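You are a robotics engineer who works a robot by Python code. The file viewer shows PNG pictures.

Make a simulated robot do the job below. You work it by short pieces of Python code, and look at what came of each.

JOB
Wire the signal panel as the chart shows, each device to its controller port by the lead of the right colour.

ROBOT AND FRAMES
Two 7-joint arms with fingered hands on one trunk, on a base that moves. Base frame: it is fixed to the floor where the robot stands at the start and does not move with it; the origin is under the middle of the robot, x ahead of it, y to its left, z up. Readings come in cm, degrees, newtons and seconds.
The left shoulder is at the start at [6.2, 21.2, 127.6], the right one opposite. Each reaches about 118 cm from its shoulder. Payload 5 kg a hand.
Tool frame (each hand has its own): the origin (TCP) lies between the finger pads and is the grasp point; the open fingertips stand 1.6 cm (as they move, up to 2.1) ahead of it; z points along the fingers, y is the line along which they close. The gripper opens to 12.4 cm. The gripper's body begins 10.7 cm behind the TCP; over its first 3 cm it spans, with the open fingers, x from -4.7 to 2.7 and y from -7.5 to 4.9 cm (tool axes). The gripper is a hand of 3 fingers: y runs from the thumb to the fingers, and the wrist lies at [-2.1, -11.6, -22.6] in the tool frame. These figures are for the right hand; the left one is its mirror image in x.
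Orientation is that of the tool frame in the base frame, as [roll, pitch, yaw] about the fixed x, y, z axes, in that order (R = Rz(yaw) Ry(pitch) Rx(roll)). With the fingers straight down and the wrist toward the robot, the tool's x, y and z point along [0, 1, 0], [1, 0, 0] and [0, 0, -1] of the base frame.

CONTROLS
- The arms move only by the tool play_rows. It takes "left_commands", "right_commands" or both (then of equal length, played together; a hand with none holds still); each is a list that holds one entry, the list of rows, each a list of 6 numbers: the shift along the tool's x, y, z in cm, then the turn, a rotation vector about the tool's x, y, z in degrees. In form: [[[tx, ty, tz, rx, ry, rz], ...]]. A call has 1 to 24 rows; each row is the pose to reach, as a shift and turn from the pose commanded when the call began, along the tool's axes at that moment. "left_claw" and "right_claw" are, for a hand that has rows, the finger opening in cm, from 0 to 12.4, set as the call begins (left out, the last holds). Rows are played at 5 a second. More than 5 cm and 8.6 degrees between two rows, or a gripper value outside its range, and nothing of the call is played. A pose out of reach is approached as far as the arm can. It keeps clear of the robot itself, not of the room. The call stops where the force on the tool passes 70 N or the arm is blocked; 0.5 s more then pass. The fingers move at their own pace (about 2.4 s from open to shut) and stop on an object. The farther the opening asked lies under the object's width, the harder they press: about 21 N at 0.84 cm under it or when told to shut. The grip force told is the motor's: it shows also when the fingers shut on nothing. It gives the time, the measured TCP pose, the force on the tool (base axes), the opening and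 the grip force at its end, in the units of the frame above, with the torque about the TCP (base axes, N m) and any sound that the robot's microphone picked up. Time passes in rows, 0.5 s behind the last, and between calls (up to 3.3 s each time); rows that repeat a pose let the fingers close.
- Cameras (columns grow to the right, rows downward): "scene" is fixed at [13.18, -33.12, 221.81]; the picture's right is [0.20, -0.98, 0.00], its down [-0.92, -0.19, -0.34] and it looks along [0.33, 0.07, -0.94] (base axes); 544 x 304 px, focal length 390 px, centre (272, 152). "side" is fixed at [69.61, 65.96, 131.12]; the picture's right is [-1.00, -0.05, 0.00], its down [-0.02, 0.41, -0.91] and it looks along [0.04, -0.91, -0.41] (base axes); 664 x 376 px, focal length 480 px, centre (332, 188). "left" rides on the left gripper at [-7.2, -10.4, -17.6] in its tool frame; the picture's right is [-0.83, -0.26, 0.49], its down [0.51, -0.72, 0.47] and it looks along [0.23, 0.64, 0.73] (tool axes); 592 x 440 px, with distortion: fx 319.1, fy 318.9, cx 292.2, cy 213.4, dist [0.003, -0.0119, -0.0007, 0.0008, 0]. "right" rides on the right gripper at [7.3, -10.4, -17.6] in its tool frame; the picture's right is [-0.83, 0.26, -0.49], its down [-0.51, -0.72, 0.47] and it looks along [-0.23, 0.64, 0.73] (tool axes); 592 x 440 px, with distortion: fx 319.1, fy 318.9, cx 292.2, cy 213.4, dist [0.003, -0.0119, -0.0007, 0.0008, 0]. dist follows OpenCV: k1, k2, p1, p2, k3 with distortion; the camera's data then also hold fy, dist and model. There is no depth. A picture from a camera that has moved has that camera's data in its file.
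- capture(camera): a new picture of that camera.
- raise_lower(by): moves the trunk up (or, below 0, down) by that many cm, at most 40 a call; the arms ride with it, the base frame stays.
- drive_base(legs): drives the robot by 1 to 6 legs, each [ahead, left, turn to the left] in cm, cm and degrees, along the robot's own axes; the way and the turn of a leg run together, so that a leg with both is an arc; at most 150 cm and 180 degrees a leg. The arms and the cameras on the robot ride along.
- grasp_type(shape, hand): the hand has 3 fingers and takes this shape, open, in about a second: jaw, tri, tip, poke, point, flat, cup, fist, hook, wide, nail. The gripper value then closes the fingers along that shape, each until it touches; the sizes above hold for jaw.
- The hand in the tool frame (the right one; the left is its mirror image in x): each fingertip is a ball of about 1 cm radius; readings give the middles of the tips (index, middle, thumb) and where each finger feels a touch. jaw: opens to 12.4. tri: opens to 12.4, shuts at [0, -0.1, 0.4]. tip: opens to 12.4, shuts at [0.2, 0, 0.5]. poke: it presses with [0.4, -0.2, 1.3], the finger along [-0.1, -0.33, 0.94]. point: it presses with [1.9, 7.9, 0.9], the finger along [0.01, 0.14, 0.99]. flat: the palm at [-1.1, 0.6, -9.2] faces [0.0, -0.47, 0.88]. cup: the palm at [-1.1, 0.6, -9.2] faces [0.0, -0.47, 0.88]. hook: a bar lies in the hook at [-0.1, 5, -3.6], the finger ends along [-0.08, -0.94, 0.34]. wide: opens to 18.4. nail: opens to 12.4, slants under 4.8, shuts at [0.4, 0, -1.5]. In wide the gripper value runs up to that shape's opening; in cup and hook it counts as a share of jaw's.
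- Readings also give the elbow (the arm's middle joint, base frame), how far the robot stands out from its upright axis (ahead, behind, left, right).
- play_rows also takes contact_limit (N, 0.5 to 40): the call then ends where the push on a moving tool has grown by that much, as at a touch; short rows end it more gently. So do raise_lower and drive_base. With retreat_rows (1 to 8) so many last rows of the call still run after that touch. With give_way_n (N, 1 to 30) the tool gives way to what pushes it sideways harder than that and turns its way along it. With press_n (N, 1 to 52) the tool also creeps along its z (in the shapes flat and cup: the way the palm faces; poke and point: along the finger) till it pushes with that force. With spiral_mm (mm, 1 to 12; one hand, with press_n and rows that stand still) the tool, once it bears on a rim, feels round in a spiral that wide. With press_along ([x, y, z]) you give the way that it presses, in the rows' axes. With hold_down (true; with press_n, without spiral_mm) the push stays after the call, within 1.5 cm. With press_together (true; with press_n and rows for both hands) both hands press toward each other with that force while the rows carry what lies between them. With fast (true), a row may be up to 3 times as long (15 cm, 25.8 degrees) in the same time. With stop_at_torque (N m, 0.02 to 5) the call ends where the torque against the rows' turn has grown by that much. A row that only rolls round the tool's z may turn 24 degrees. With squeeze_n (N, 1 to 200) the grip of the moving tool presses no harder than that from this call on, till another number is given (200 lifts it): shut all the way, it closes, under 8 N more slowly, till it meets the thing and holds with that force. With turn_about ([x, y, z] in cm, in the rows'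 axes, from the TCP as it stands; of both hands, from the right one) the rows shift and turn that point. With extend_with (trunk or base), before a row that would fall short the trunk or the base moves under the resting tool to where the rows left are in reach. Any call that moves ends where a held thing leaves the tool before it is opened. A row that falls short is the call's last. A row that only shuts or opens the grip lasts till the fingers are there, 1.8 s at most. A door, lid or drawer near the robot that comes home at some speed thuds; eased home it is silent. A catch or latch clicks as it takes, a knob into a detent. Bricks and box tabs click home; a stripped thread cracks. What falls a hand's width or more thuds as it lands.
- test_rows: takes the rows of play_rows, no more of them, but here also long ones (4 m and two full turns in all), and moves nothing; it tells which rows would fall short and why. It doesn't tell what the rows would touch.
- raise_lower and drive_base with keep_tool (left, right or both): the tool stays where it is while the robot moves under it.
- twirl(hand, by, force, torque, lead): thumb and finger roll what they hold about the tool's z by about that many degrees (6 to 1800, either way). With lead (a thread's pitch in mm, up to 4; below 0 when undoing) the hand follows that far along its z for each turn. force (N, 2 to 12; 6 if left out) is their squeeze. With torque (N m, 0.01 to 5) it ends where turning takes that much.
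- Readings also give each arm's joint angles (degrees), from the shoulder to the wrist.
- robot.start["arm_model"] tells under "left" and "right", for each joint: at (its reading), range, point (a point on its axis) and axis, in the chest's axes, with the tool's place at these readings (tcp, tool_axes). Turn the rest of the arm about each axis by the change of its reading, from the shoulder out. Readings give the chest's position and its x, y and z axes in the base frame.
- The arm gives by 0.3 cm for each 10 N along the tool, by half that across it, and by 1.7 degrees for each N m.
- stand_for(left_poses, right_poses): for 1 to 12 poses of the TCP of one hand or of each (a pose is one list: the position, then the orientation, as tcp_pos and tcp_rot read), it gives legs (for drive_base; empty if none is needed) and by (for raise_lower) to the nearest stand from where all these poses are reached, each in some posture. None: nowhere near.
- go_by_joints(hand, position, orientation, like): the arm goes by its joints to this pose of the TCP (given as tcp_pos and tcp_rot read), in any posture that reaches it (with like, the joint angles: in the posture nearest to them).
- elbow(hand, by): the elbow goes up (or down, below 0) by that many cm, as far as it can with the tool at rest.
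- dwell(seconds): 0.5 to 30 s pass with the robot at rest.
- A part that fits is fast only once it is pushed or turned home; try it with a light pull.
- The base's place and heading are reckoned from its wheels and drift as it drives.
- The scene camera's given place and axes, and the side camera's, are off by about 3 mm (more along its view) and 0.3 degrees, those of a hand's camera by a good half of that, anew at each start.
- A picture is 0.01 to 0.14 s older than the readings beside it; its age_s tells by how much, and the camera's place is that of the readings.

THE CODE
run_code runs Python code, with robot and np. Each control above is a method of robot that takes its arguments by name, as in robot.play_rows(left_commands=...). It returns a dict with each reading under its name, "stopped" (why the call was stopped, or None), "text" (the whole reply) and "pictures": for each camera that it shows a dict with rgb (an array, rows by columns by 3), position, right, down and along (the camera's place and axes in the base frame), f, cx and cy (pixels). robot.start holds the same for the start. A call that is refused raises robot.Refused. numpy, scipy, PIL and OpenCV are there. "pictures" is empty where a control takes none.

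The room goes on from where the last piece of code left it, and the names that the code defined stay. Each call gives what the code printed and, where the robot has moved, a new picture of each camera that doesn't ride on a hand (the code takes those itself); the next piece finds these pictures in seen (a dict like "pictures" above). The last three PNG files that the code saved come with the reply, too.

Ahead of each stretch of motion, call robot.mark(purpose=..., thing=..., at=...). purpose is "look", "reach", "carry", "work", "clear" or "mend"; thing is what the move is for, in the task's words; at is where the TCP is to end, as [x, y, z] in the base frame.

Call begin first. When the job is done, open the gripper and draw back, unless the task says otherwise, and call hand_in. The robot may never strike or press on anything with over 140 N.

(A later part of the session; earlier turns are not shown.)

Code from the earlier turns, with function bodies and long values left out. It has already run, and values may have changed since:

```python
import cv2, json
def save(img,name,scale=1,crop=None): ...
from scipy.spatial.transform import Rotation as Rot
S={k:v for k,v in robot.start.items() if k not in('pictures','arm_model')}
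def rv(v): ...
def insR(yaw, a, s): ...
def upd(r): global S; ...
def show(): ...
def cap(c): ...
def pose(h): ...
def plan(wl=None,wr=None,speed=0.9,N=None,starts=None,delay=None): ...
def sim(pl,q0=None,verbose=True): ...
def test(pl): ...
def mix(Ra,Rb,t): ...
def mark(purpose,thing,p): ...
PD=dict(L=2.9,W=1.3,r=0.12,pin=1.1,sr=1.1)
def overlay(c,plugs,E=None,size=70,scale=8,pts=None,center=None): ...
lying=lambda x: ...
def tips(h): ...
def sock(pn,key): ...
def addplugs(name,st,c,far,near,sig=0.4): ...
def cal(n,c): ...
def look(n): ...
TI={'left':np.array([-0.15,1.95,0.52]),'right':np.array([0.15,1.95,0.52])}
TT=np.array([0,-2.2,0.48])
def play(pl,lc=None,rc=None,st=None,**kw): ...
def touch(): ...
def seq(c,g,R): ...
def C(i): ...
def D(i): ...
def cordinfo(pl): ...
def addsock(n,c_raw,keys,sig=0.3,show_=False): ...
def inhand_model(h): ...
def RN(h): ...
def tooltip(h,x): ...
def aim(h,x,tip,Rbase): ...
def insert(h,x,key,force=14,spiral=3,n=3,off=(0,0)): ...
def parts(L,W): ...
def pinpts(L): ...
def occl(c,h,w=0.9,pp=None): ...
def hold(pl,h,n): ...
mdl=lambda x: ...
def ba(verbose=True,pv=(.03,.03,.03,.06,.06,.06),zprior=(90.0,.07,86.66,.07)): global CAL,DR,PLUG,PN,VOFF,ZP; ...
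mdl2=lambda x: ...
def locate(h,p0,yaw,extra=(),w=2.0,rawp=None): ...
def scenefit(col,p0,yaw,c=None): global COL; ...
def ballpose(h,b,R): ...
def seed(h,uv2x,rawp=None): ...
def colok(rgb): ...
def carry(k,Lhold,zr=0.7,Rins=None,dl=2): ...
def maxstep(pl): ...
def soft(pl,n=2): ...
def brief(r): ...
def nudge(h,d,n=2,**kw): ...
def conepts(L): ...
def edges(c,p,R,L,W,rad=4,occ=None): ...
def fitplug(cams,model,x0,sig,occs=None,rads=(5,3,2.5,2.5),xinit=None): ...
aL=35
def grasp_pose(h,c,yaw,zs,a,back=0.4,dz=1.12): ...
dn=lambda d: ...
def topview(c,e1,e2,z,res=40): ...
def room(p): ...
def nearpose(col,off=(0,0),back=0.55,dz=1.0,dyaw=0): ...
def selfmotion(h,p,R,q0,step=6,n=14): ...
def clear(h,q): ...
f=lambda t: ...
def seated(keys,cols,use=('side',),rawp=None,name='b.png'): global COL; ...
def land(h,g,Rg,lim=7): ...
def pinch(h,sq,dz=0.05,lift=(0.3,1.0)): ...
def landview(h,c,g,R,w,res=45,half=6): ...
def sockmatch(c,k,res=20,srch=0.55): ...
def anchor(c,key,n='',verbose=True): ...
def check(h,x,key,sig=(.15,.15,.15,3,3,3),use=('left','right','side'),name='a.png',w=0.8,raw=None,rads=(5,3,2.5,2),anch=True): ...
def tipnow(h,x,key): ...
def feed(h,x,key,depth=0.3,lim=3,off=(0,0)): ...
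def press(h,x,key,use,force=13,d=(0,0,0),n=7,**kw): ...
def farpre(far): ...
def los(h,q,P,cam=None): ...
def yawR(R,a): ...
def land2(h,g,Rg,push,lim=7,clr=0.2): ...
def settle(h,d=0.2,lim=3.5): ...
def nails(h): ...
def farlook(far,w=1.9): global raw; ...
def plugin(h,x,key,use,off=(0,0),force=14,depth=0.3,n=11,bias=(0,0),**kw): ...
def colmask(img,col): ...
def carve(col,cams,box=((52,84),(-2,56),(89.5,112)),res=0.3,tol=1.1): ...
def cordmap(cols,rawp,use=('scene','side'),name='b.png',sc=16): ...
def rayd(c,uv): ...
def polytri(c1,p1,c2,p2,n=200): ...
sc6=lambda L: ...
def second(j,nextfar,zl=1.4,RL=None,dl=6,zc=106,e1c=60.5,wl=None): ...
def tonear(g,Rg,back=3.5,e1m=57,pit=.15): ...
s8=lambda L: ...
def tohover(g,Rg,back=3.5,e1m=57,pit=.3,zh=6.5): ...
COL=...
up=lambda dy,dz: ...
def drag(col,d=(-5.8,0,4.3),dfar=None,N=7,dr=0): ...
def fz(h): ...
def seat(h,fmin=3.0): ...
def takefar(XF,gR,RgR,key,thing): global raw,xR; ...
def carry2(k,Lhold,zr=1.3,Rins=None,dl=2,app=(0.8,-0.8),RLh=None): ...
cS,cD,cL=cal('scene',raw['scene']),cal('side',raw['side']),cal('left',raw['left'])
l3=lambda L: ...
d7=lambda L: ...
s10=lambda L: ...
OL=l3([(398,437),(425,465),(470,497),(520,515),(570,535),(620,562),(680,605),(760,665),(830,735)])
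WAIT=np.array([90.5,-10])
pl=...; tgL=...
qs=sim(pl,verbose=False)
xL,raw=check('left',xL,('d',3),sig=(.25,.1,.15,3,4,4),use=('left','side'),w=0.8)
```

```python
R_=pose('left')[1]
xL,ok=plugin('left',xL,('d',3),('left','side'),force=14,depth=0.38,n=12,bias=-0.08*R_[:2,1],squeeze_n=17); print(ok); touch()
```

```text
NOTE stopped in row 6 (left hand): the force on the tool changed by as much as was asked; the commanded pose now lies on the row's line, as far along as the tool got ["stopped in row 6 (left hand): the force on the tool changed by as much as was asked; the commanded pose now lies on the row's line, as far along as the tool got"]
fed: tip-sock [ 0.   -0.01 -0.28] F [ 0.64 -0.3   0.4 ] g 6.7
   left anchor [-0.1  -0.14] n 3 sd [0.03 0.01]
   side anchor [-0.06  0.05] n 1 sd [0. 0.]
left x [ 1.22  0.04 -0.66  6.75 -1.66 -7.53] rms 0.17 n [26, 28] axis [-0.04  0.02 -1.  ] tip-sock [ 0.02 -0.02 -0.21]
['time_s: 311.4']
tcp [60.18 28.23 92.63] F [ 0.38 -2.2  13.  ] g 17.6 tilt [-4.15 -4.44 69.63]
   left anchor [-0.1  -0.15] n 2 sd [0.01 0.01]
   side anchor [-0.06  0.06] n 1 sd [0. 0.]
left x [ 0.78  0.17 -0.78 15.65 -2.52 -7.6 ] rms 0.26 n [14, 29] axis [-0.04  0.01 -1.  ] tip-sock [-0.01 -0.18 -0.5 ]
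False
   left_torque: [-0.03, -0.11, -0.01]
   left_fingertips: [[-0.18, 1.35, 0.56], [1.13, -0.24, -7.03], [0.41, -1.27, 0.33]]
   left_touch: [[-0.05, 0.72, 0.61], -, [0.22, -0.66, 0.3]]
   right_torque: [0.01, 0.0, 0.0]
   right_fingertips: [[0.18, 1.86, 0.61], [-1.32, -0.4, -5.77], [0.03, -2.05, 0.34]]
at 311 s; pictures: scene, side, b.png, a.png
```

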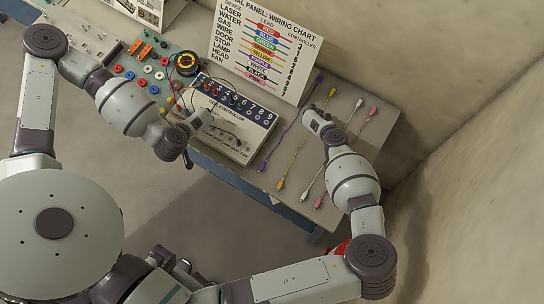

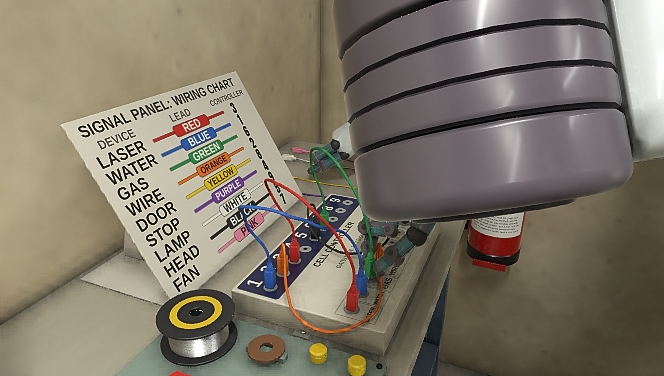

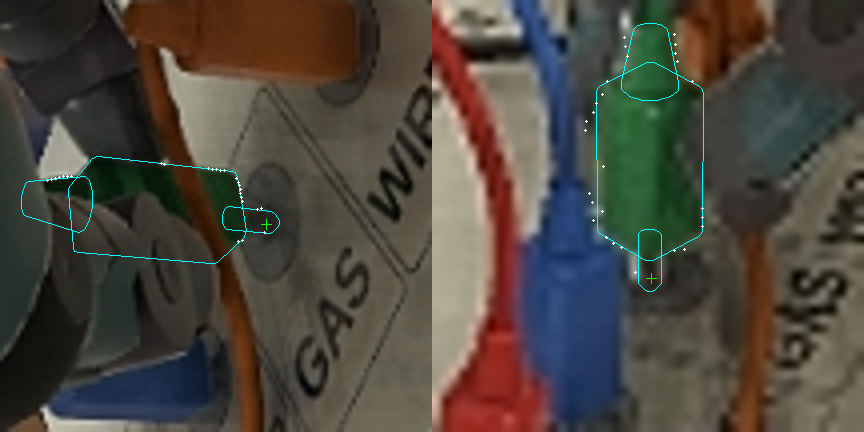

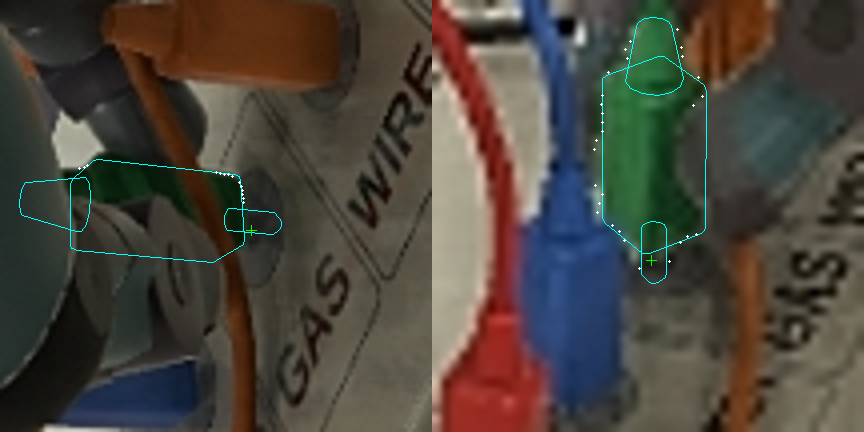

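```python
xL[3]=10
xL,ok=press('left',xL,('d',3),('left','side'),16,d=(-0.04,0.05,-0.2),n=7,squeeze_n=20); print(ok); touch()
```

```text
['time_s: 312.9']
tcp [60.08 28.28 91.89] F [-0.61 -5.02 11.1 ] g 20.5 tilt [-4.55 -4.49 69.7 ]
   left anchor [-0.05  0.07] n 2 sd [0. 0.]
   side anchor [-0.05  0.06] n 1 sd [0. 0.]
left x [  0.76   0.59  -0.86   8.17 -12.49  -8.63] rms 0.17 n [2, 17] axis [-0.12 -0.15 -0.98] tip-sock [ 0.05 -0.82 -1.14]
False
   left_torque: [-0.15, -0.08, -0.03]
   left_fingertips: [[-0.51, 0.95, 0.48], [1.13, -0.24, -7.03], [0.8, -0.45, -0.06]]
   left_touch: [[0.13, 1.02, 1.31], -, [0.73, 0.2, 0.32]]
   right_torque: [-0.03, 0.02, 0.02]
   right_fingertips: [[0.18, 1.86, 0.61], [-1.32, -0.4, -5.77], [0.03, -2.05, 0.34]]
at 313 s; pictures: scene, side, a.png
```

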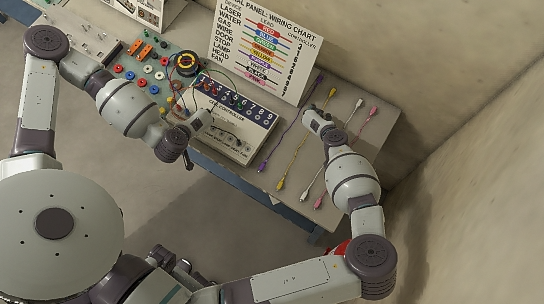

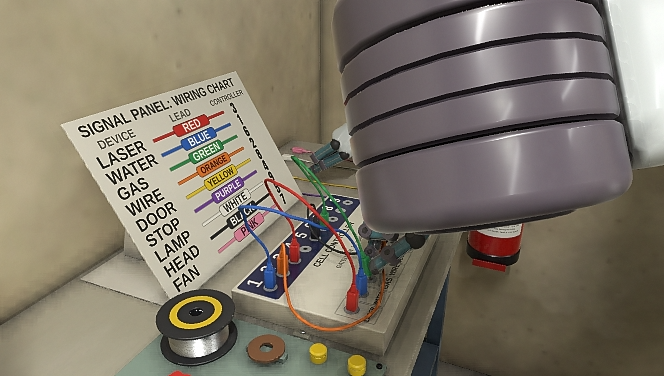

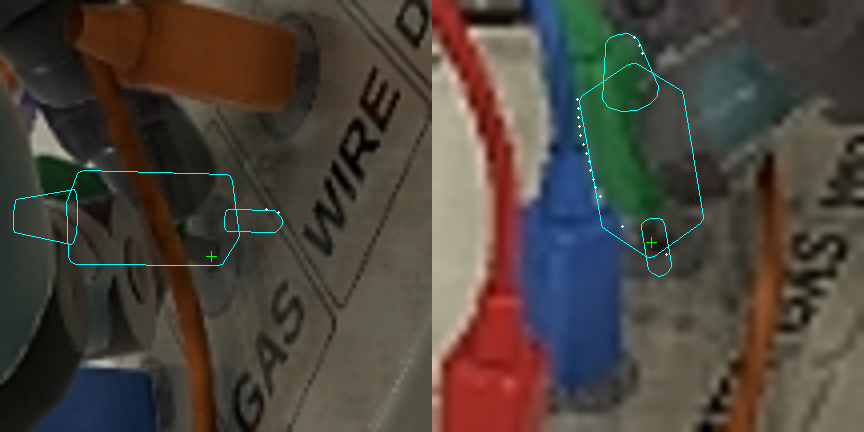

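```python
raw={n:cap(n) for n in('scene','left','side')}
save(raw['left']['rgb'],'a.png',5,crop=(220,220,400,400)); save(raw['scene']['rgb'],'b.png',12,crop=(165,80,225,135)); save(raw['side']['rgb'],'c.png',9,crop=(325,220,415,315)); show(); print(tips('left'))
p,R=pose('left'); print([p+R@np.array(t) for t in S['left_touch'] if t is not None], D(3))
```

```text
left tcp [60.08 28.28 91.89] q [ 114.   47. -119.  137.   19.  -96.   73.] elbow [ 46.  63. 126.] wrist [ 43.  22. 110.] F [-0.61 -5.02 11.1 ] w 0.13 g 20.5
right tcp [86.98 -9.9  89.85] q [ 120.   44. -126.   91.   -2.    4.   31.] elbow [ 40. -43. 129.] wrist [ 71. -21. 106.] F [ 0.38 -0.18  0.6 ] w 1.91 g 0.1
[[60.99 27.81 91.3 ]
 [58.13 25.57 98.18]
 [59.82 29.03 92.36]]
[array([61.43, 28.71, 91.02]), array([60.52, 28.95, 92.08])] [60.71 29.25 89.98]
at 313 s; pictures: a.png, b.png, c.png
```

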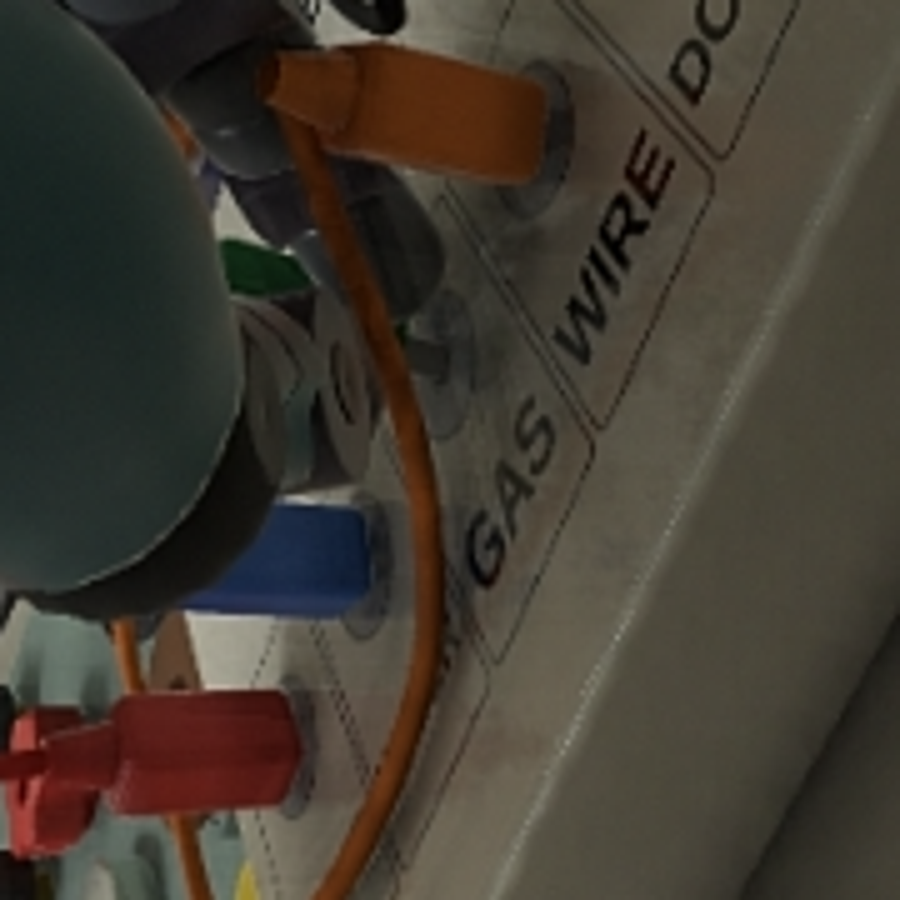

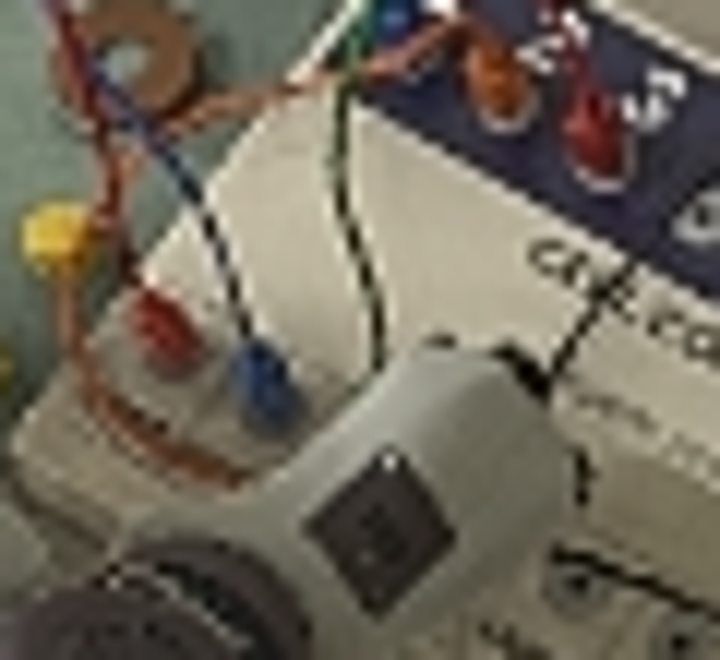

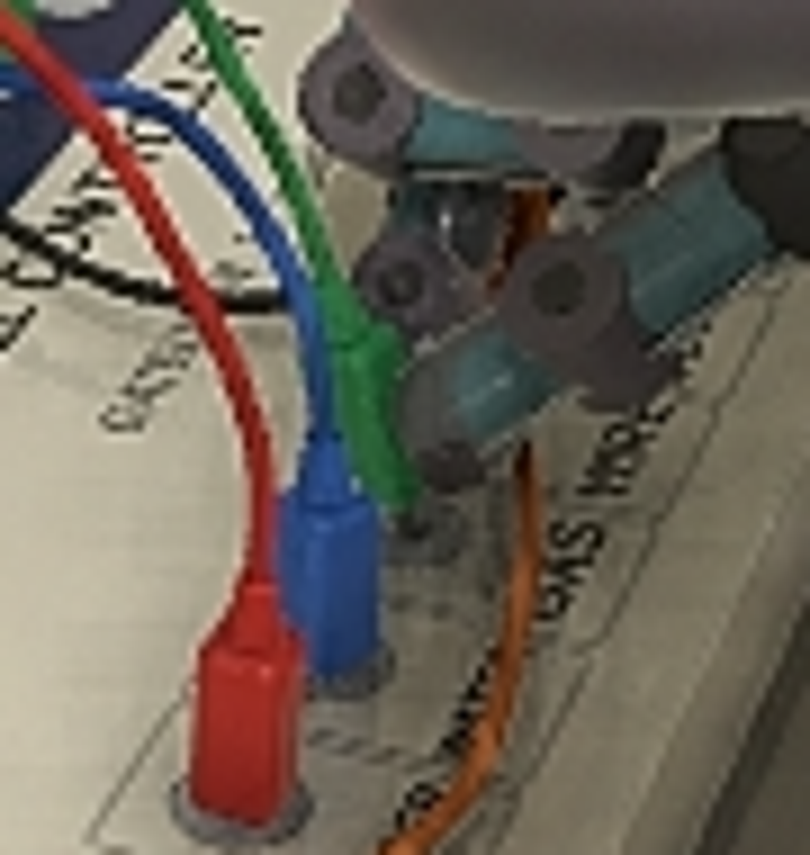

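```python
p,R=pose('left')
mark('mend','green plug leaning in GAS',p+[-0.2,-0.2,0.8])
r=play({'left':[(p+[0,0,0.2],R),(p+[-0.1,-0.1,0.5],R),(p+[-0.15,-0.2,0.9],R),(p+[-0.15,-0.2,1.0],R)]},lc=2.6); show(); touch()
raw={n:cap(n) for n in('scene','left','side')}
save(raw['left']['rgb'],'a.png',5,crop=(220,220,400,400)); save(raw['side']['rgb'],'c.png',9,crop=(325,220,415,315))
```

```text
left tcp [60.1  28.36 92.35] q [ 115.   47. -118.  138.   20.  -97.   72.] elbow [ 46.  64. 126.] wrist [ 43.  22. 111.] F [-0.44  0.9   0.  ] w 2.75 g 0.1
right tcp [87.14 -9.87 89.88] q [ 120.   44. -126.   91.   -2.    4.   31.] elbow [ 40. -43. 129.] wrist [ 71. -21. 106.] F [ 0.41  0.04 -0.2 ] w 1.91 g 0.0
   left_torque: [-0.01, -0.01, -0.03]
   left_fingertips: [[-0.25, 2.28, 0.52], [1.27, -0.52, -5.65], [-0.02, -2.53, 0.35]]
   right_torque: [-0.03, 0.03, 0.02]
   right_fingertips: [[0.18, 1.86, 0.61], [-1.32, -0.4, -5.77], [0.03, -2.05, 0.34]]
at 315 s; pictures: scene, side, a.png, c.png
```

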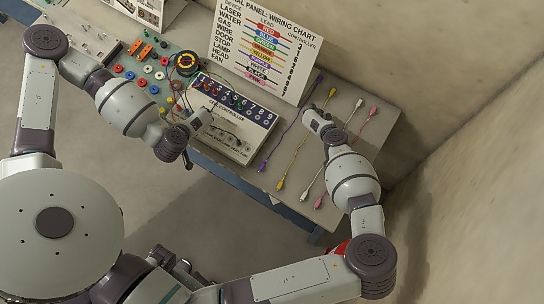

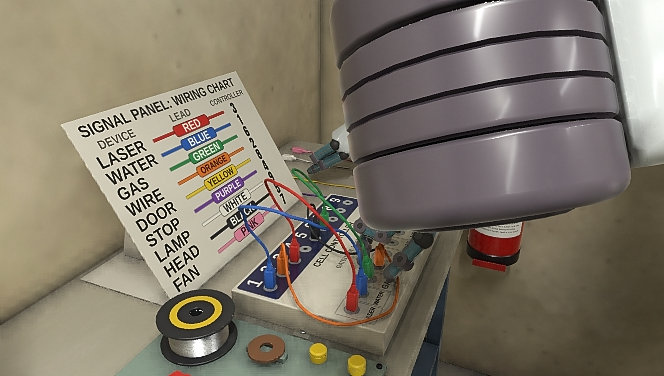

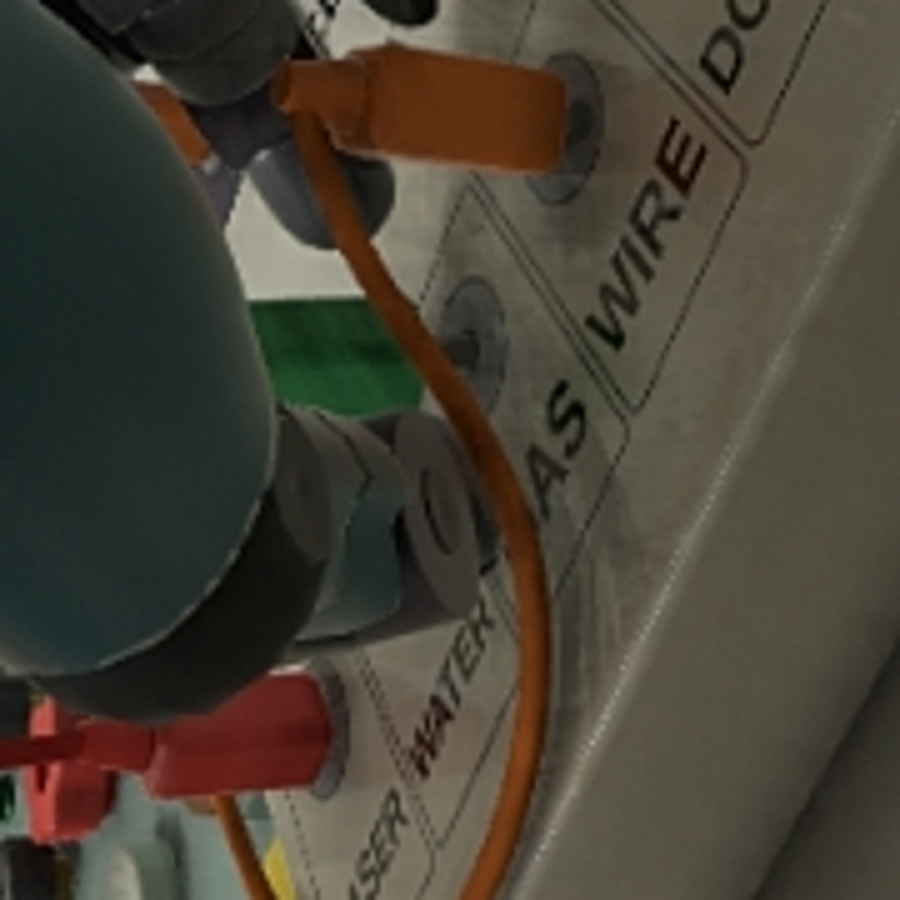

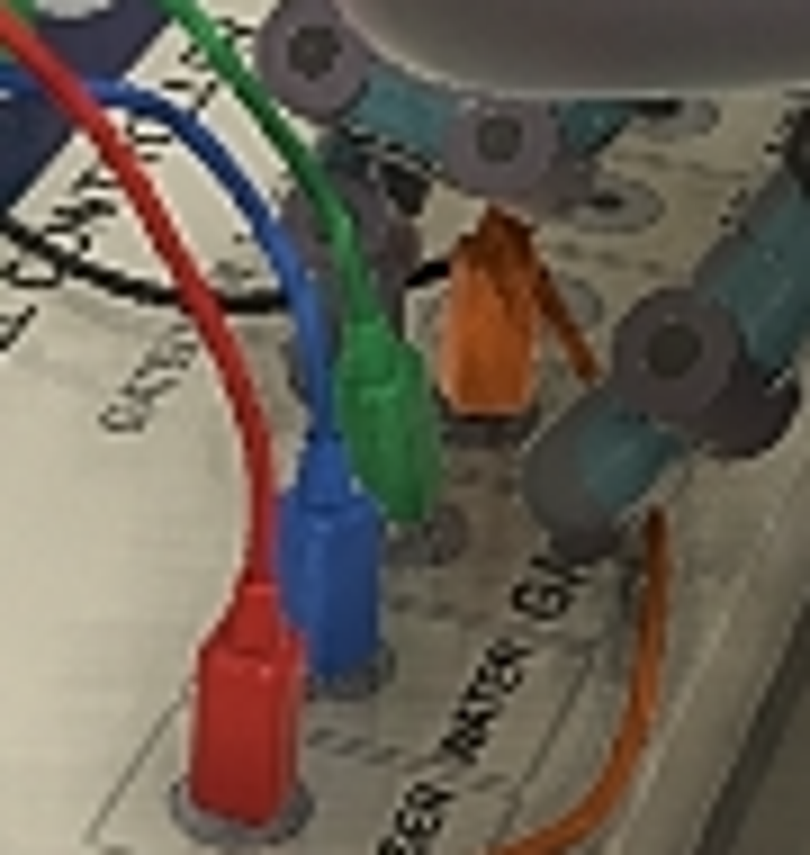

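```python
R0v=np.array([[0,0,1.],[0,1,0],[-1,0,0]])
def standing(k):
    s=sock(PN,k)
    def m(x):
        R=rv([x[3],x[4],0])@rv([0,0,x[5]])@R0v; mouth=s+[x[0],x[1],0]
        return mouth-R[:,0]*(PD['L']/2+x[2]),R,PD['L'],PD['W']
    return m
def fitstand(k,col,x0,use,rawp,h=None,w=2.6,sig=(.07,.07,.3,10,10,15),yaws=(0,22,45,67),name='a.png'):
    global COL
    old=COL; COL=col; cl=[anchor(cal(n,rawp[n]),k,n,False) for n in use]; m=standing(k); res=[]
    for y0 in yaws:
        xx=np.array(x0,float); xx[5]=y0
        oc={i:occl(c,h,w,m(xx)[0]) for i,c in enumerate(cl)} if h else None
        x,rms,E=fitplug(cl,m,xx,sig,oc,rads=(6,4,3,2.5,2)); n=sum(len(e[0]) for e in E); res.append((n-60*rms,x,rms,E)); print('  ',x,round(rms,2),[len(e[0]) for e in E])
    _,x,rms,E=max(res,key=lambda r:r[0]); p,R=m(x)[:2]; print(k,col,'gap',round(x[2],2),'axis',R[:,0],'y-yaw',round(np.degrees(np.arctan2(R[1,1],R[0,1])),1),'centre',p); ims=[]
    for c,e in zip(cl,E):
        d=np.linalg.norm(p-c['position'])/c['f']; kk=int(np.clip(round(432/(7/d)),4,12)); ims.append(cv2.resize(overlay(c,[(p,R)],e,432//kk,kk,pts=[sock(PN,k)],center=p+R[:,0]*0.6),(432,432)))
    save(np.hstack(ims),name); COL=old; return x,p,R
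XG,pG,RG=fitstand(('d',3),'green',[0,0,0.65,-5,13,0],('left','side'),raw,'left')
XO,pO,RO=fitstand(('d',4),'orange',[0,0,0.1,0,-4,0],('left','side'),raw,'left',name='b.png')
```

```text
[-0.2   0.24  0.72 -4.12 11.9   2.16] 0.29 [26, 29]
   [ -0.07  -0.02   0.83 -11.91   8.24  14.3 ] 0.2 [58, 31]
   [ -0.09  -0.02   0.87 -10.45   9.21  28.26] 0.25 [56, 33]
   [-0.22  0.24  0.73 -4.45 12.42 66.13] 0.47 [30, 29]
('d', 3) green gap 0.83 axis [-0.14 -0.21 -0.97] y-yaw 105.2 centre [60.95 29.69 92.15]
   [-0.02  0.01  0.26  3.22 -2.05 34.61] 0.14 [96, 30]
   [-0.02  0.01  0.26  3.26 -1.89 35.21] 0.14 [95, 30]
   [-0.02  0.01  0.28  3.33 -2.26 34.49] 0.14 [96, 29]
   [-0.    0.02  0.28  3.7  -2.8  34.12] 0.11 [88, 30]
('d', 4) orange gap 0.26 axis [ 0.04  0.06 -1.  ] y-yaw 124.7 centre [60.6  25.36 91.65]
at 315 s; pictures: a.png, b.png
```

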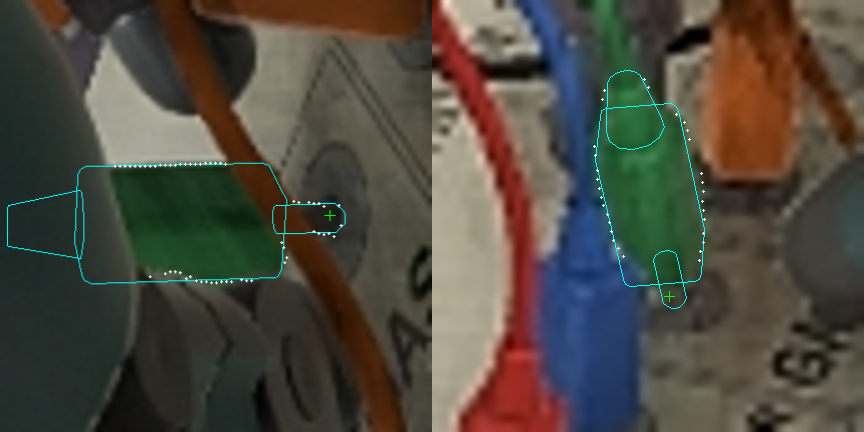

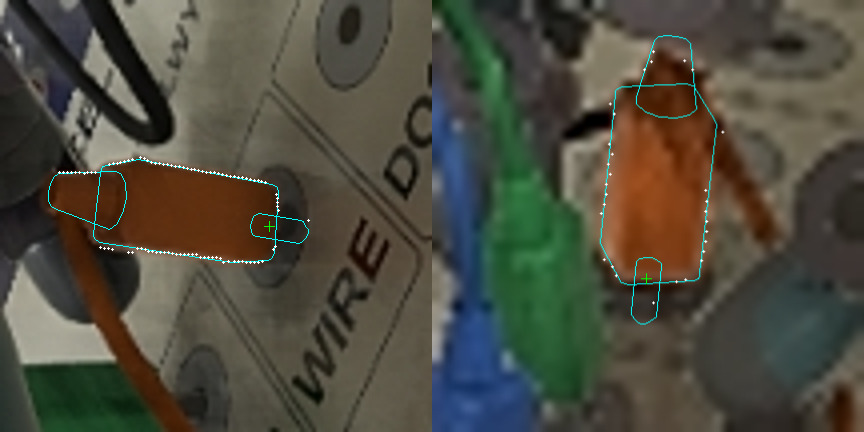

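```python
XG,pG,RG=fitstand(('d',3),'green',[0,0,0.8,-11,9,0],('left','side'),raw,'left',yaws=(-40,-25,-10,5),sig=(.07,.07,.2,4,4,10))
XR_=fitstand(('d',1),'red',[0,0,0.1,0,0,0],('left','side'),raw,'left',name='b.png',sig=(.05,.05,.3,3,3,15))
XK_=fitstand(('d',8),'black',[0,0,0.1,0,0,0],('left',),raw,'left',name='c.png',sig=(.03,.03,.3,3,3,15))
```

```text
[ -0.1   -0.05   0.8  -12.7    8.2  -35.17] 0.35 [62, 32]
   [ -0.11  -0.03   0.77 -12.2    8.28 -28.  ] 0.29 [54, 29]
   [ -0.03   0.11   0.75  -9.65   7.2  -10.02] 0.55 [48, 29]
   [ -0.09   0.04   0.79 -10.46   8.33   5.57] 0.37 [54, 28]
('d', 3) green gap 0.8 axis [-0.14 -0.22 -0.97] y-yaw 54.7 centre [60.91 29.68 92.12]
   [-0.01 -0.04  0.06  0.44 -1.99 -4.49] 0.15 [47, 46]
   [-0.    0.06  0.14  1.82 -2.66 35.61] 0.17 [43, 46]
   [-0.02  0.07  0.15  2.2  -2.3  38.3 ] 0.16 [44, 47]
   [-0.1   0.    0.08 -0.09 -0.   68.55] 0.37 [44, 48]
('d', 1) red gap 0.06 axis [ 0.03  0.01 -1.  ] y-yaw 85.5 centre [60.7  36.8  91.45]
   [  0.     0.     0.21  -0.16  -0.12 -15.73] 0.09 [14]
   [  0.     0.     0.21   0.06  -0.27 -14.68] 0.11 [15]
   [-0.   -0.01  0.16  0.29 -0.37 64.68] 0.11 [23]
   [-0.   -0.    0.19 -0.6  -0.17 68.53] 0.13 [22]
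('d', 8) black gap 0.16 axis [ 0.01  0.01 -1.  ] y-yaw 154.7 centre [60.56 10.24 91.55]
at 315 s; pictures: a.png, b.png, c.png
```

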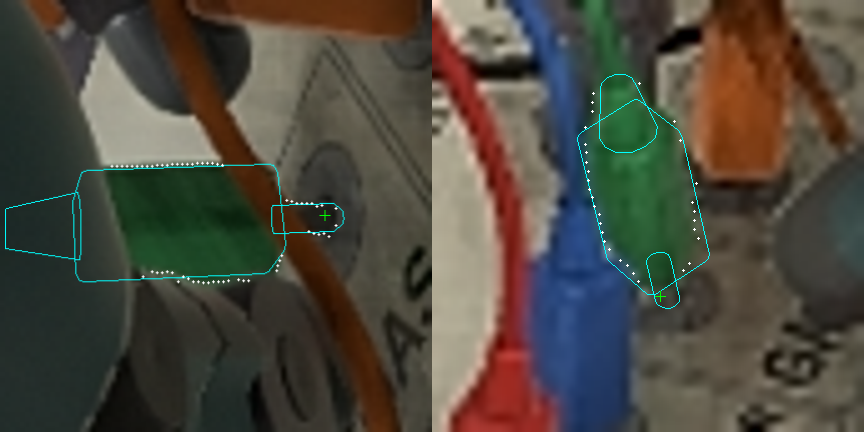

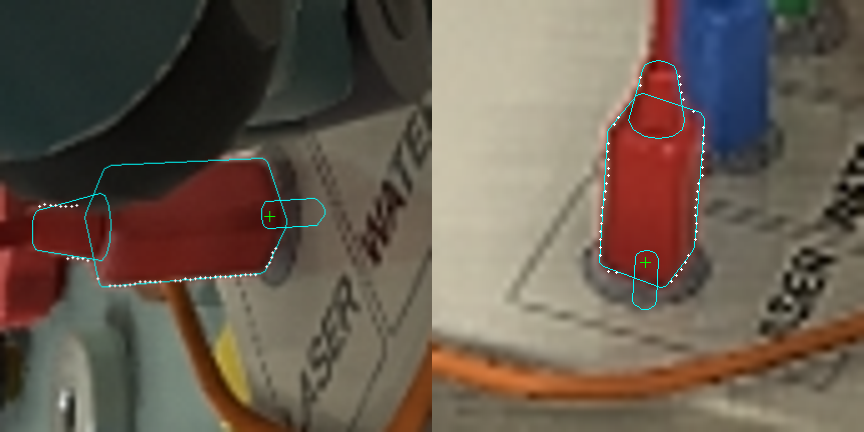

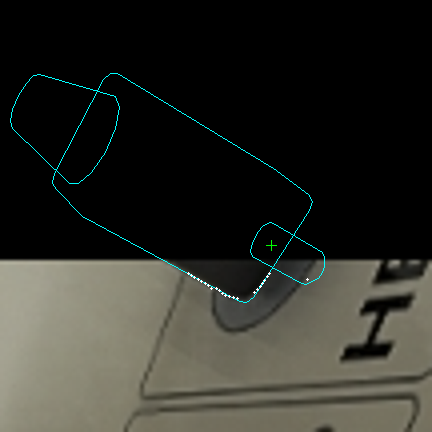

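```python
def toolfor(h,centre,axis,yyaw,x):
    y=np.array([np.cos(np.radians(yyaw)),np.sin(np.radians(yyaw)),0]); y=y-axis*(y@axis); y/=np.linalg.norm(y); Rp=np.stack([axis,y,np.cross(axis,y)],1)
    R=Rp@rv(x[3:6]).T@RN(h).T; return centre-R@RN(h)@np.array(x[:3]),R
c_=anchor(cal('left',raw['left']),('d',3),'left'); sh=-np.r_[c_.get('shift',[0,0]),0]
xT=np.array([0.95,-0.13,-0.2,0,0,-4.])
axG=np.array([-0.14,-0.2,-0.97]); axG/=np.linalg.norm(axG)
g,Rg=toolfor('left',np.array([60.93,29.68,92.14])-sh,axG,-17,xT); p,R=pose('left'); print(g-p,np.degrees(Rot.from_matrix(Rg@R.T).as_rotvec()))
pl=plan([(g,Rg)],None,N=5); sim(pl); test(pl)
mark('mend','green plug leaning in GAS',g)
r=play(pl,lc=2.3,contact_limit=4); show(); touch(); print(tips('left'))
raw={n:cap(n) for n in('left','side')}
x,_=check('left',xT,('d',3),sig=(.3,.3,.3,8,5,5),use=('left','side'),w=2.3,raw=raw)
```

```text
left anchor [ 0.06 -0.04] n 2 sd [0.01 0.01]
[1.02 1.26 0.76] [-12.14  10.11   2.51]
rows 5 {('left', 'plugs'): (4.2, 'hand', 0)}
  left [ 117.   56. -113.  135.   34.  -81.   70.] elbow [ 41.  69. 128.]
every row is in reach
left tcp [61.06 29.53 93.24] q [ 117.   56. -113.  135.   35.  -81.   70.] elbow [ 41.  69. 128.] wrist [ 48.  27. 115.] F [-0.11  0.6  -0.1 ] w 2.34 g 0.0
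right tcp [87.13 -9.89 89.84] q [ 120.   44. -126.   91.   -2.    4.   31.] elbow [ 40. -43. 129.] wrist [ 71. -21. 106.] F [0.6  0.11 0.2 ] w 1.91 g 0.1
   left_torque: [0.0, -0.01, 0.02]
   left_fingertips: [[-0.24, 2.21, 0.51], [1.33, -0.44, -5.71], [-0.07, -2.14, 0.34]]
   right_torque: [0.0, 0.02, 0.0]
   right_fingertips: [[0.18, 1.86, 0.61], [-1.32, -0.4, -5.77], [0.03, -2.05, 0.34]]
[[63.16 28.86 92.66]
 [60.44 28.82 99.04]
 [59.03 30.21 92.92]]
   left anchor [ 0.07 -0.08] n 3 sd [0.05 0.04]
   side anchor [-0.05  0.05] n 1 sd [0. 0.]
left x [ 1.22  0.1  -0.6   0.54 -0.02 -4.  ] rms 0.33 n [31, 22] axis [-0.14 -0.2  -0.97] tip-sock [ 0.12  0.15 -0.4 ]
at 316 s; pictures: scene, side, a.png
```

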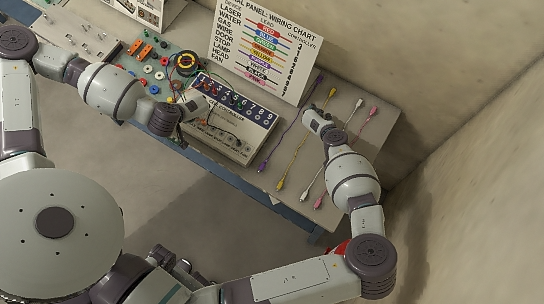

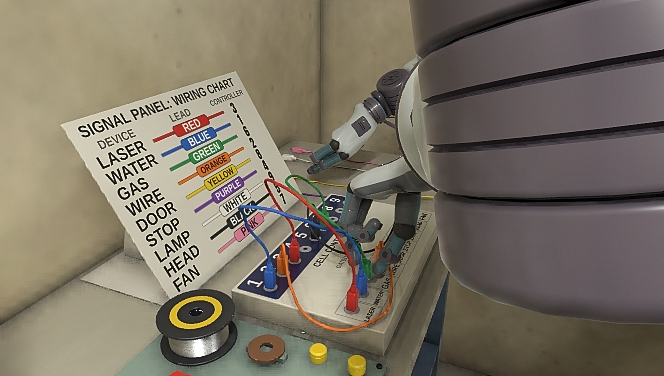

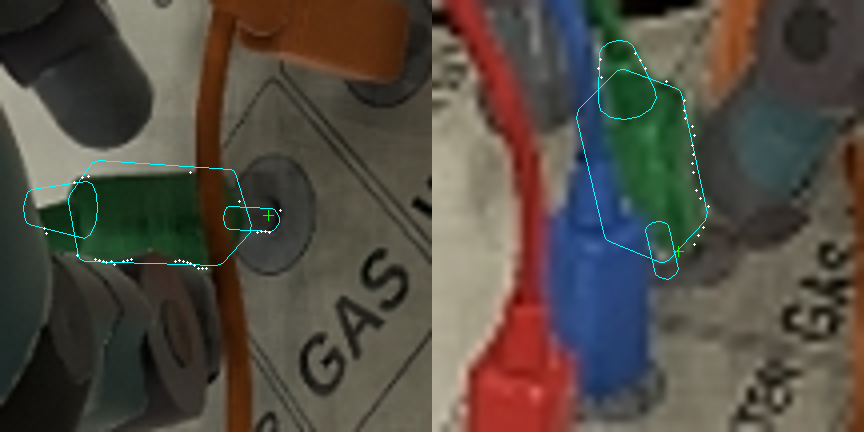

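```python
save(raw['left']['rgb'],'b.png',5,crop=(220,220,400,400)); save(raw['side']['rgb'],'c.png',9,crop=(325,220,415,315))
for t0 in([-11,9],[-20,14],[-28,16]):
    XG,pG,RG=fitstand(('d',3),'green',[0,0,0.85,t0[0],t0[1],0],('left','side'),raw,'left',w=2.3,yaws=(-25,0,25),sig=(.1,.1,.15,6,6,15))
```

```text
[  0.07   0.29   0.67 -10.97   9.2  -27.96] 0.27 [32, 15]
   [  0.03   0.15   0.8  -12.65  11.05   5.55] 0.28 [24, 18]
   [ -0.06   0.16   1.02 -11.33   9.3   28.36] 0.44 [50, 31]
('d', 3) green gap 1.02 axis [-0.16 -0.2  -0.97] y-yaw 119.0 centre [61.03 29.89 92.33]
   [ -0.21  -0.22   1.01 -21.56  10.89 -28.22] 0.25 [52, 17]
   [ -0.32  -0.12   0.95 -20.14  12.74   0.86] 0.4 [52, 19]
   [ -0.    -0.46   0.85 -23.53   7.26  43.59] 0.31 [59, 25]
('d', 3) green gap 0.85 axis [-0.12 -0.4  -0.91] y-yaw 135.9 centre [60.98 29.69 92.04]
   [  0.02  -0.55   1.04 -25.22   7.23 -47.68] 0.4 [63, 20]
   [ -0.37  -0.38   0.98 -24.02  14.03  20.05] 0.24 [56, 22]
   [  0.02  -0.5    1.02 -24.38   7.24  40.71] 0.44 [66, 21]
('d', 3) green gap 0.98 axis [-0.24 -0.4  -0.88] y-yaw 113.5 centre [60.9  29.84 92.1 ]
at 316 s; pictures: b.png, c.png, a.png
```

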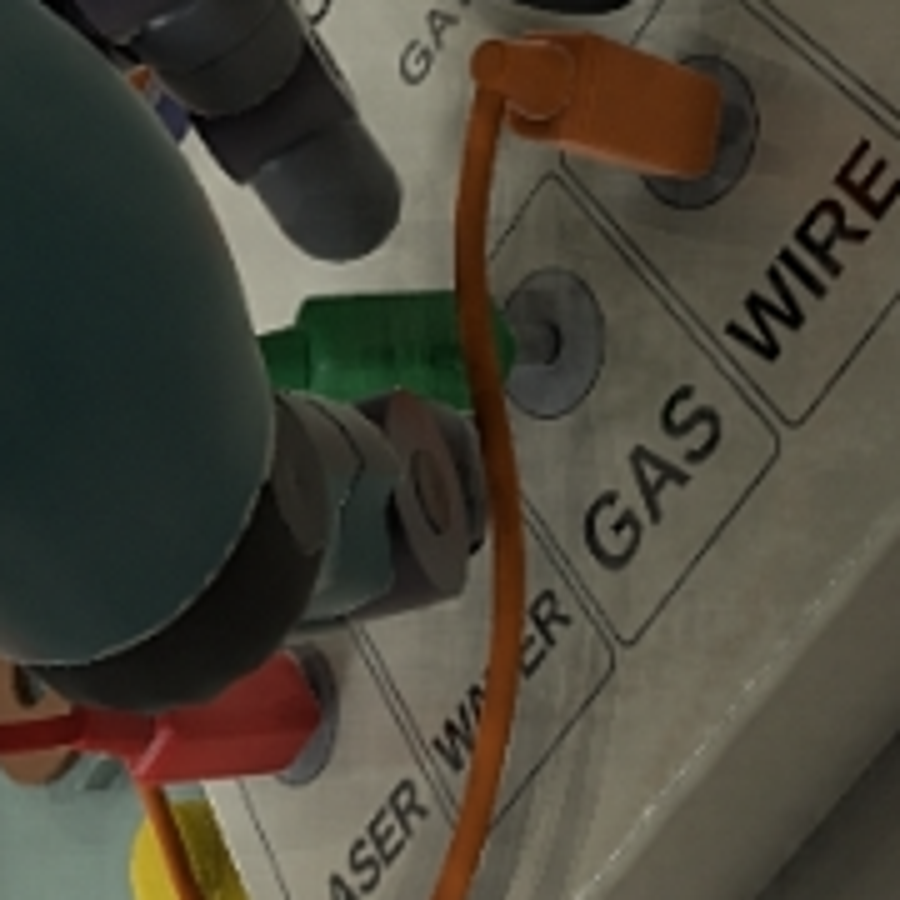

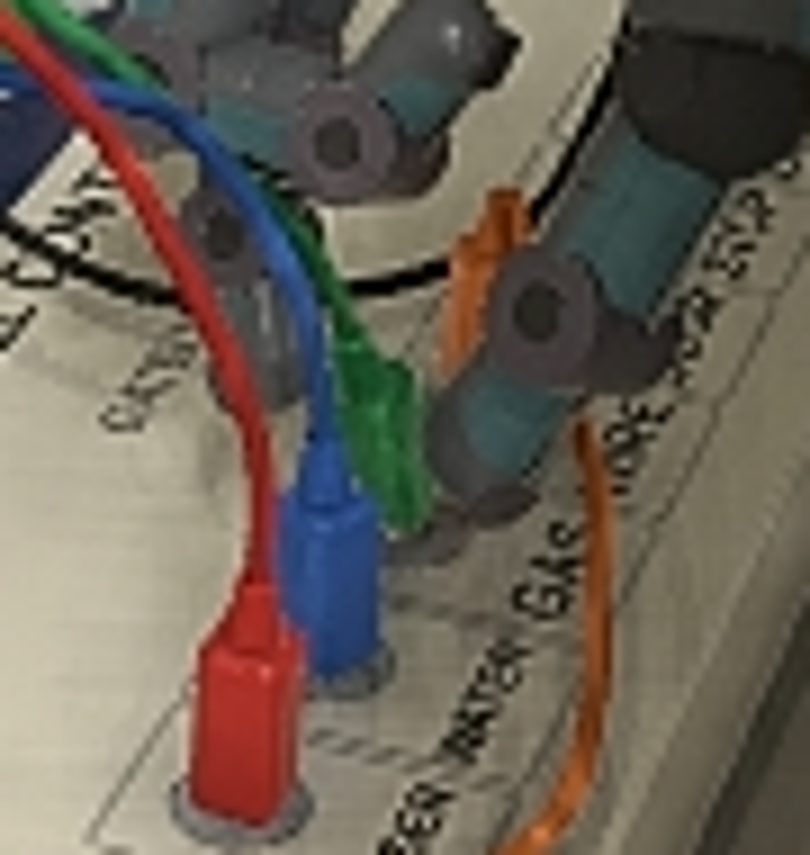

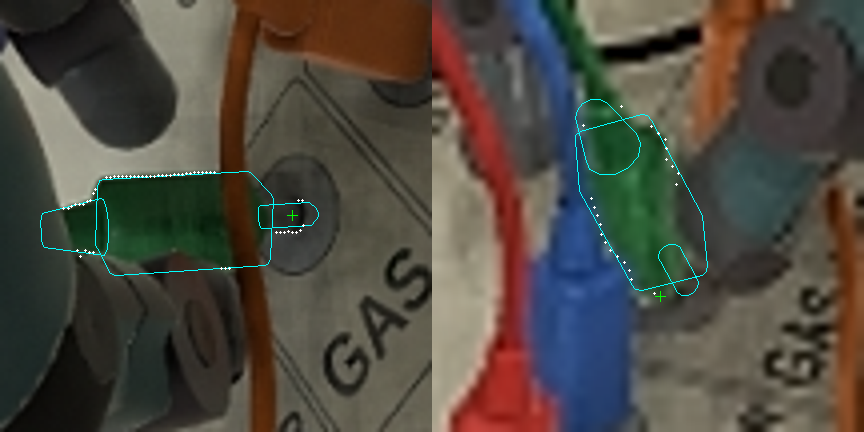

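```python
cL=anchor(cal('left',raw['left']),('d',3),'left'); cD=anchor(cal('side',raw['side']),('d',3),'side')
def tri2(c1,u1,c2,u2):
    d1,d2=rayd(c1,[u1])[0],rayd(c2,[u2])[0]; o1,o2=np.array(c1['position']),np.array(c2['position'])
    s=np.linalg.lstsq(np.c_[d1,-d2],o2-o1,rcond=None)[0]; a,b=o1+d1*s[0],o2+d2*s[1]; return (2*a+b)/3,round(float(np.linalg.norm(a-b)),2)
l5=lambda u:np.array(u)/5+220; d9=lambda u:np.array(u)/9+[325,220]
A=tri2(cL,l5((305,352)),cD,d9((372,385))); Bp=tri2(cL,l5((497,350)),cD,d9((406,503))); print(A,Bp,np.linalg.norm(A[0]-Bp[0]),(Bp[0]-A[0])/np.linalg.norm(A[0]-Bp[0]),D(3))
print(tips('left'),cL['position'])
ims=[]
for yy in(-40,-20,0,20):
    ax=(Bp[0]-A[0]); ax/=np.linalg.norm(ax); y=np.array([np.cos(np.radians(yy)),np.sin(np.radians(yy)),0]); y-=ax*(y@ax); y/=np.linalg.norm(y); Rp=np.stack([ax,y,np.cross(ax,y)],1); cen=(A[0]+Bp[0])/2
    ims.append(np.vstack([overlay(cL,[(cen,Rp)],None,80,4),overlay(cD,[(cen,Rp)],None,40,8)]))
save(np.hstack(ims),'a.png')
```

```text
left anchor [ 0.07 -0.08] n 3 sd [0.05 0.04]
   side anchor [-0.05  0.05] n 1 sd [0. 0.]
(array([61.16, 30.31, 93.43]), 0.2) (array([60.72, 29.5 , 90.72]), 0.11) 2.8522802024895078 [-0.15 -0.28 -0.95] [60.71 29.25 89.98]
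[[63.16 28.86 92.66]
 [60.44 28.82 99.04]
 [59.03 30.21 92.92]] [ 47.57  19.78 107.  ]
at 316 s; pictures: a.png
```

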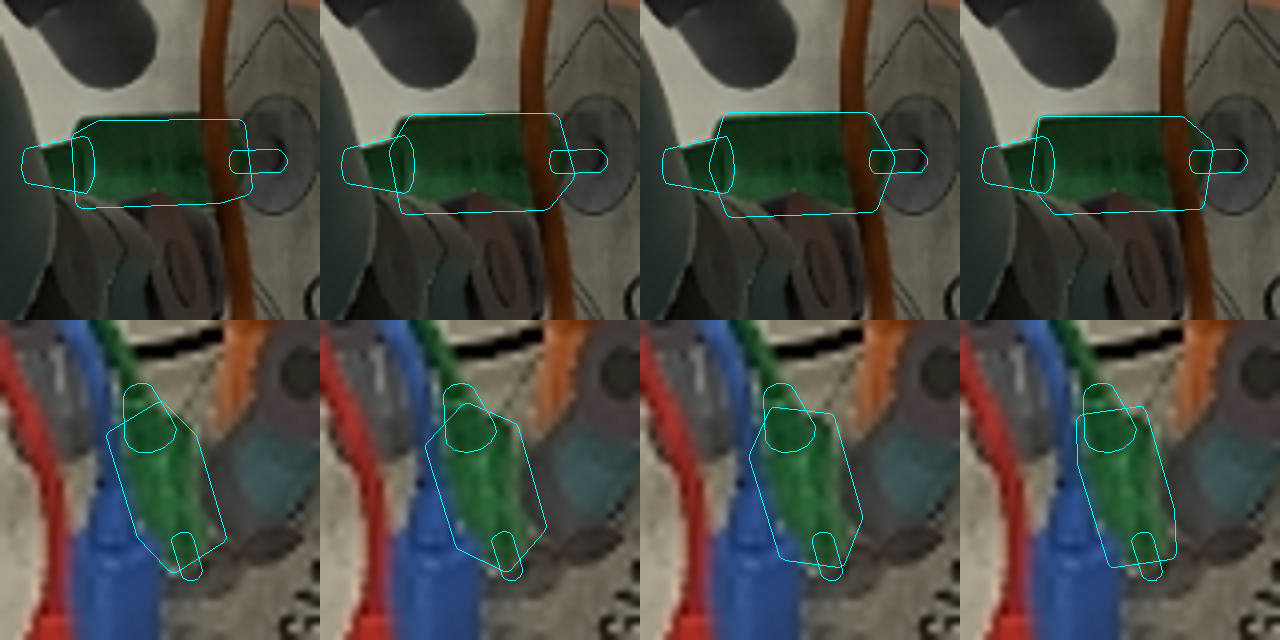

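```python
axG=np.array([-0.15,-0.28,-0.95]); axG/=np.linalg.norm(axG); sh=-np.r_[cL['shift'],0]
xT=np.array([0.92,-0.13,-0.2,0,-4,-4.])
g,Rg=toolfor('left',np.array([60.94,29.92,92.08])-sh,axG,0,xT); p,R=pose('left'); print(g-p,np.degrees(Rot.from_matrix(Rg@R.T).as_rotvec()))
pl=plan([(g,Rg)],None,N=5); sim(pl); test(pl)
print([ (g+Rg@t).round(2) for t in(TT,TI['left'])])
xT2=xT.copy(); xT2[4]=4; g2,Rg2=toolfor('left',np.array([60.94,29.92,92.08])-sh,axG,0,xT2); print(np.degrees(Rot.from_matrix(Rg2@R.T).as_rotvec()), R[:,2],Rg[:,2],Rg2[:,2])
```

```text
[ 0.15  0.3  -0.23] [ 1.51  3.65 15.39]
rows 5 {('left', 'plugs'): (4.5, 'hand', 4)}
  left [ 116.   50. -110.  131.   44.  -92.   79.] elbow [ 44.  65. 127.]
every row is in reach
[array([58.99, 30.08, 92.73]), array([63.11, 29.85, 92.32])]
[-6.38  4.98 15.99] [ 0.1   0.35 -0.93] [-0.06  0.38 -0.92] [-0.07  0.25 -0.97]
at 316 s; pictures: scene, side
```

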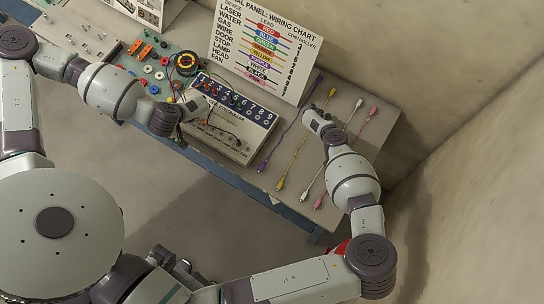

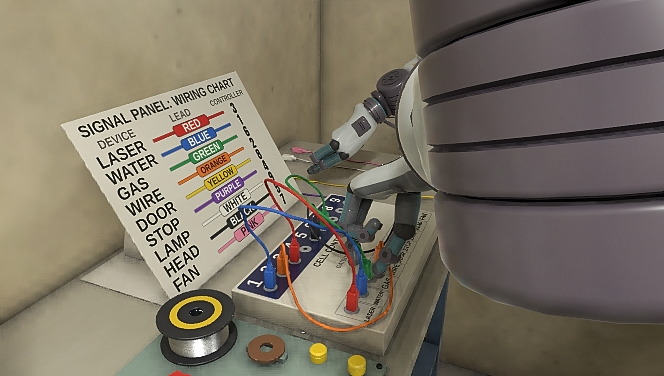

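```python
mark('mend','green plug leaning in GAS',g)
r=play(pl,lc=2.0)
r=upd(robot.play_rows(left_commands=[[[0,0,0,0,0,0]]*4],left_claw=0.0,squeeze_n=10)); brief(r); show(); touch()
raw={n:cap(n) for n in('left','side')}
xL,_=check('left',xT,('d',3),sig=(.3,.15,.3,10,8,5),use=('left','side'),w=0.8,raw=raw)
save(raw['left']['rgb'],'b.png',5,crop=(220,220,400,400)); save(raw['side']['rgb'],'c.png',9,crop=(325,220,415,315))
```

```text
['time_s: 319.2']
left tcp [61.23 30.06 92.93] q [ 116.   50. -110.  130.   43.  -92.   79.] elbow [ 44.  66. 127.] wrist [ 51.  24. 115.] F [ 0.46 -0.68 -0.4 ] w 0.98 g 10.1
right tcp [87.14 -9.87 89.84] q [ 119.   44. -125.   90.   -2.    4.   31.] elbow [ 40. -43. 129.] wrist [ 71. -21. 106.] F [0.39 0.68 0.1 ] w 1.91 g 0.2
   left_torque: [0.01, 0.01, -0.01]
   left_fingertips: [[-0.27, 1.27, 0.52], [1.34, -0.44, -6.84], [0.0, -1.54, 0.28]]
   left_touch: [[-0.17, 0.57, 0.42], -, [-0.15, -0.88, 0.39]]
   right_torque: [0.01, 0.02, 0.0]
   right_fingertips: [[0.18, 1.86, 0.61], [-1.32, -0.4, -5.77], [0.03, -2.05, 0.34]]
   left anchor [-0.18 -0.08] n 3 sd [0.03 0.03]
   side anchor [-0.05  0.06] n 1 sd [0. 0.]
left x [ 0.88 -0.15 -0.07  2.25 -4.23 -5.83] rms 0.15 n [20, 5] axis [-0.18 -0.28 -0.94] tip-sock [ 0.06  0.11 -0.19]
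at 319 s; pictures: scene, side, a.png, b.png, c.png
```

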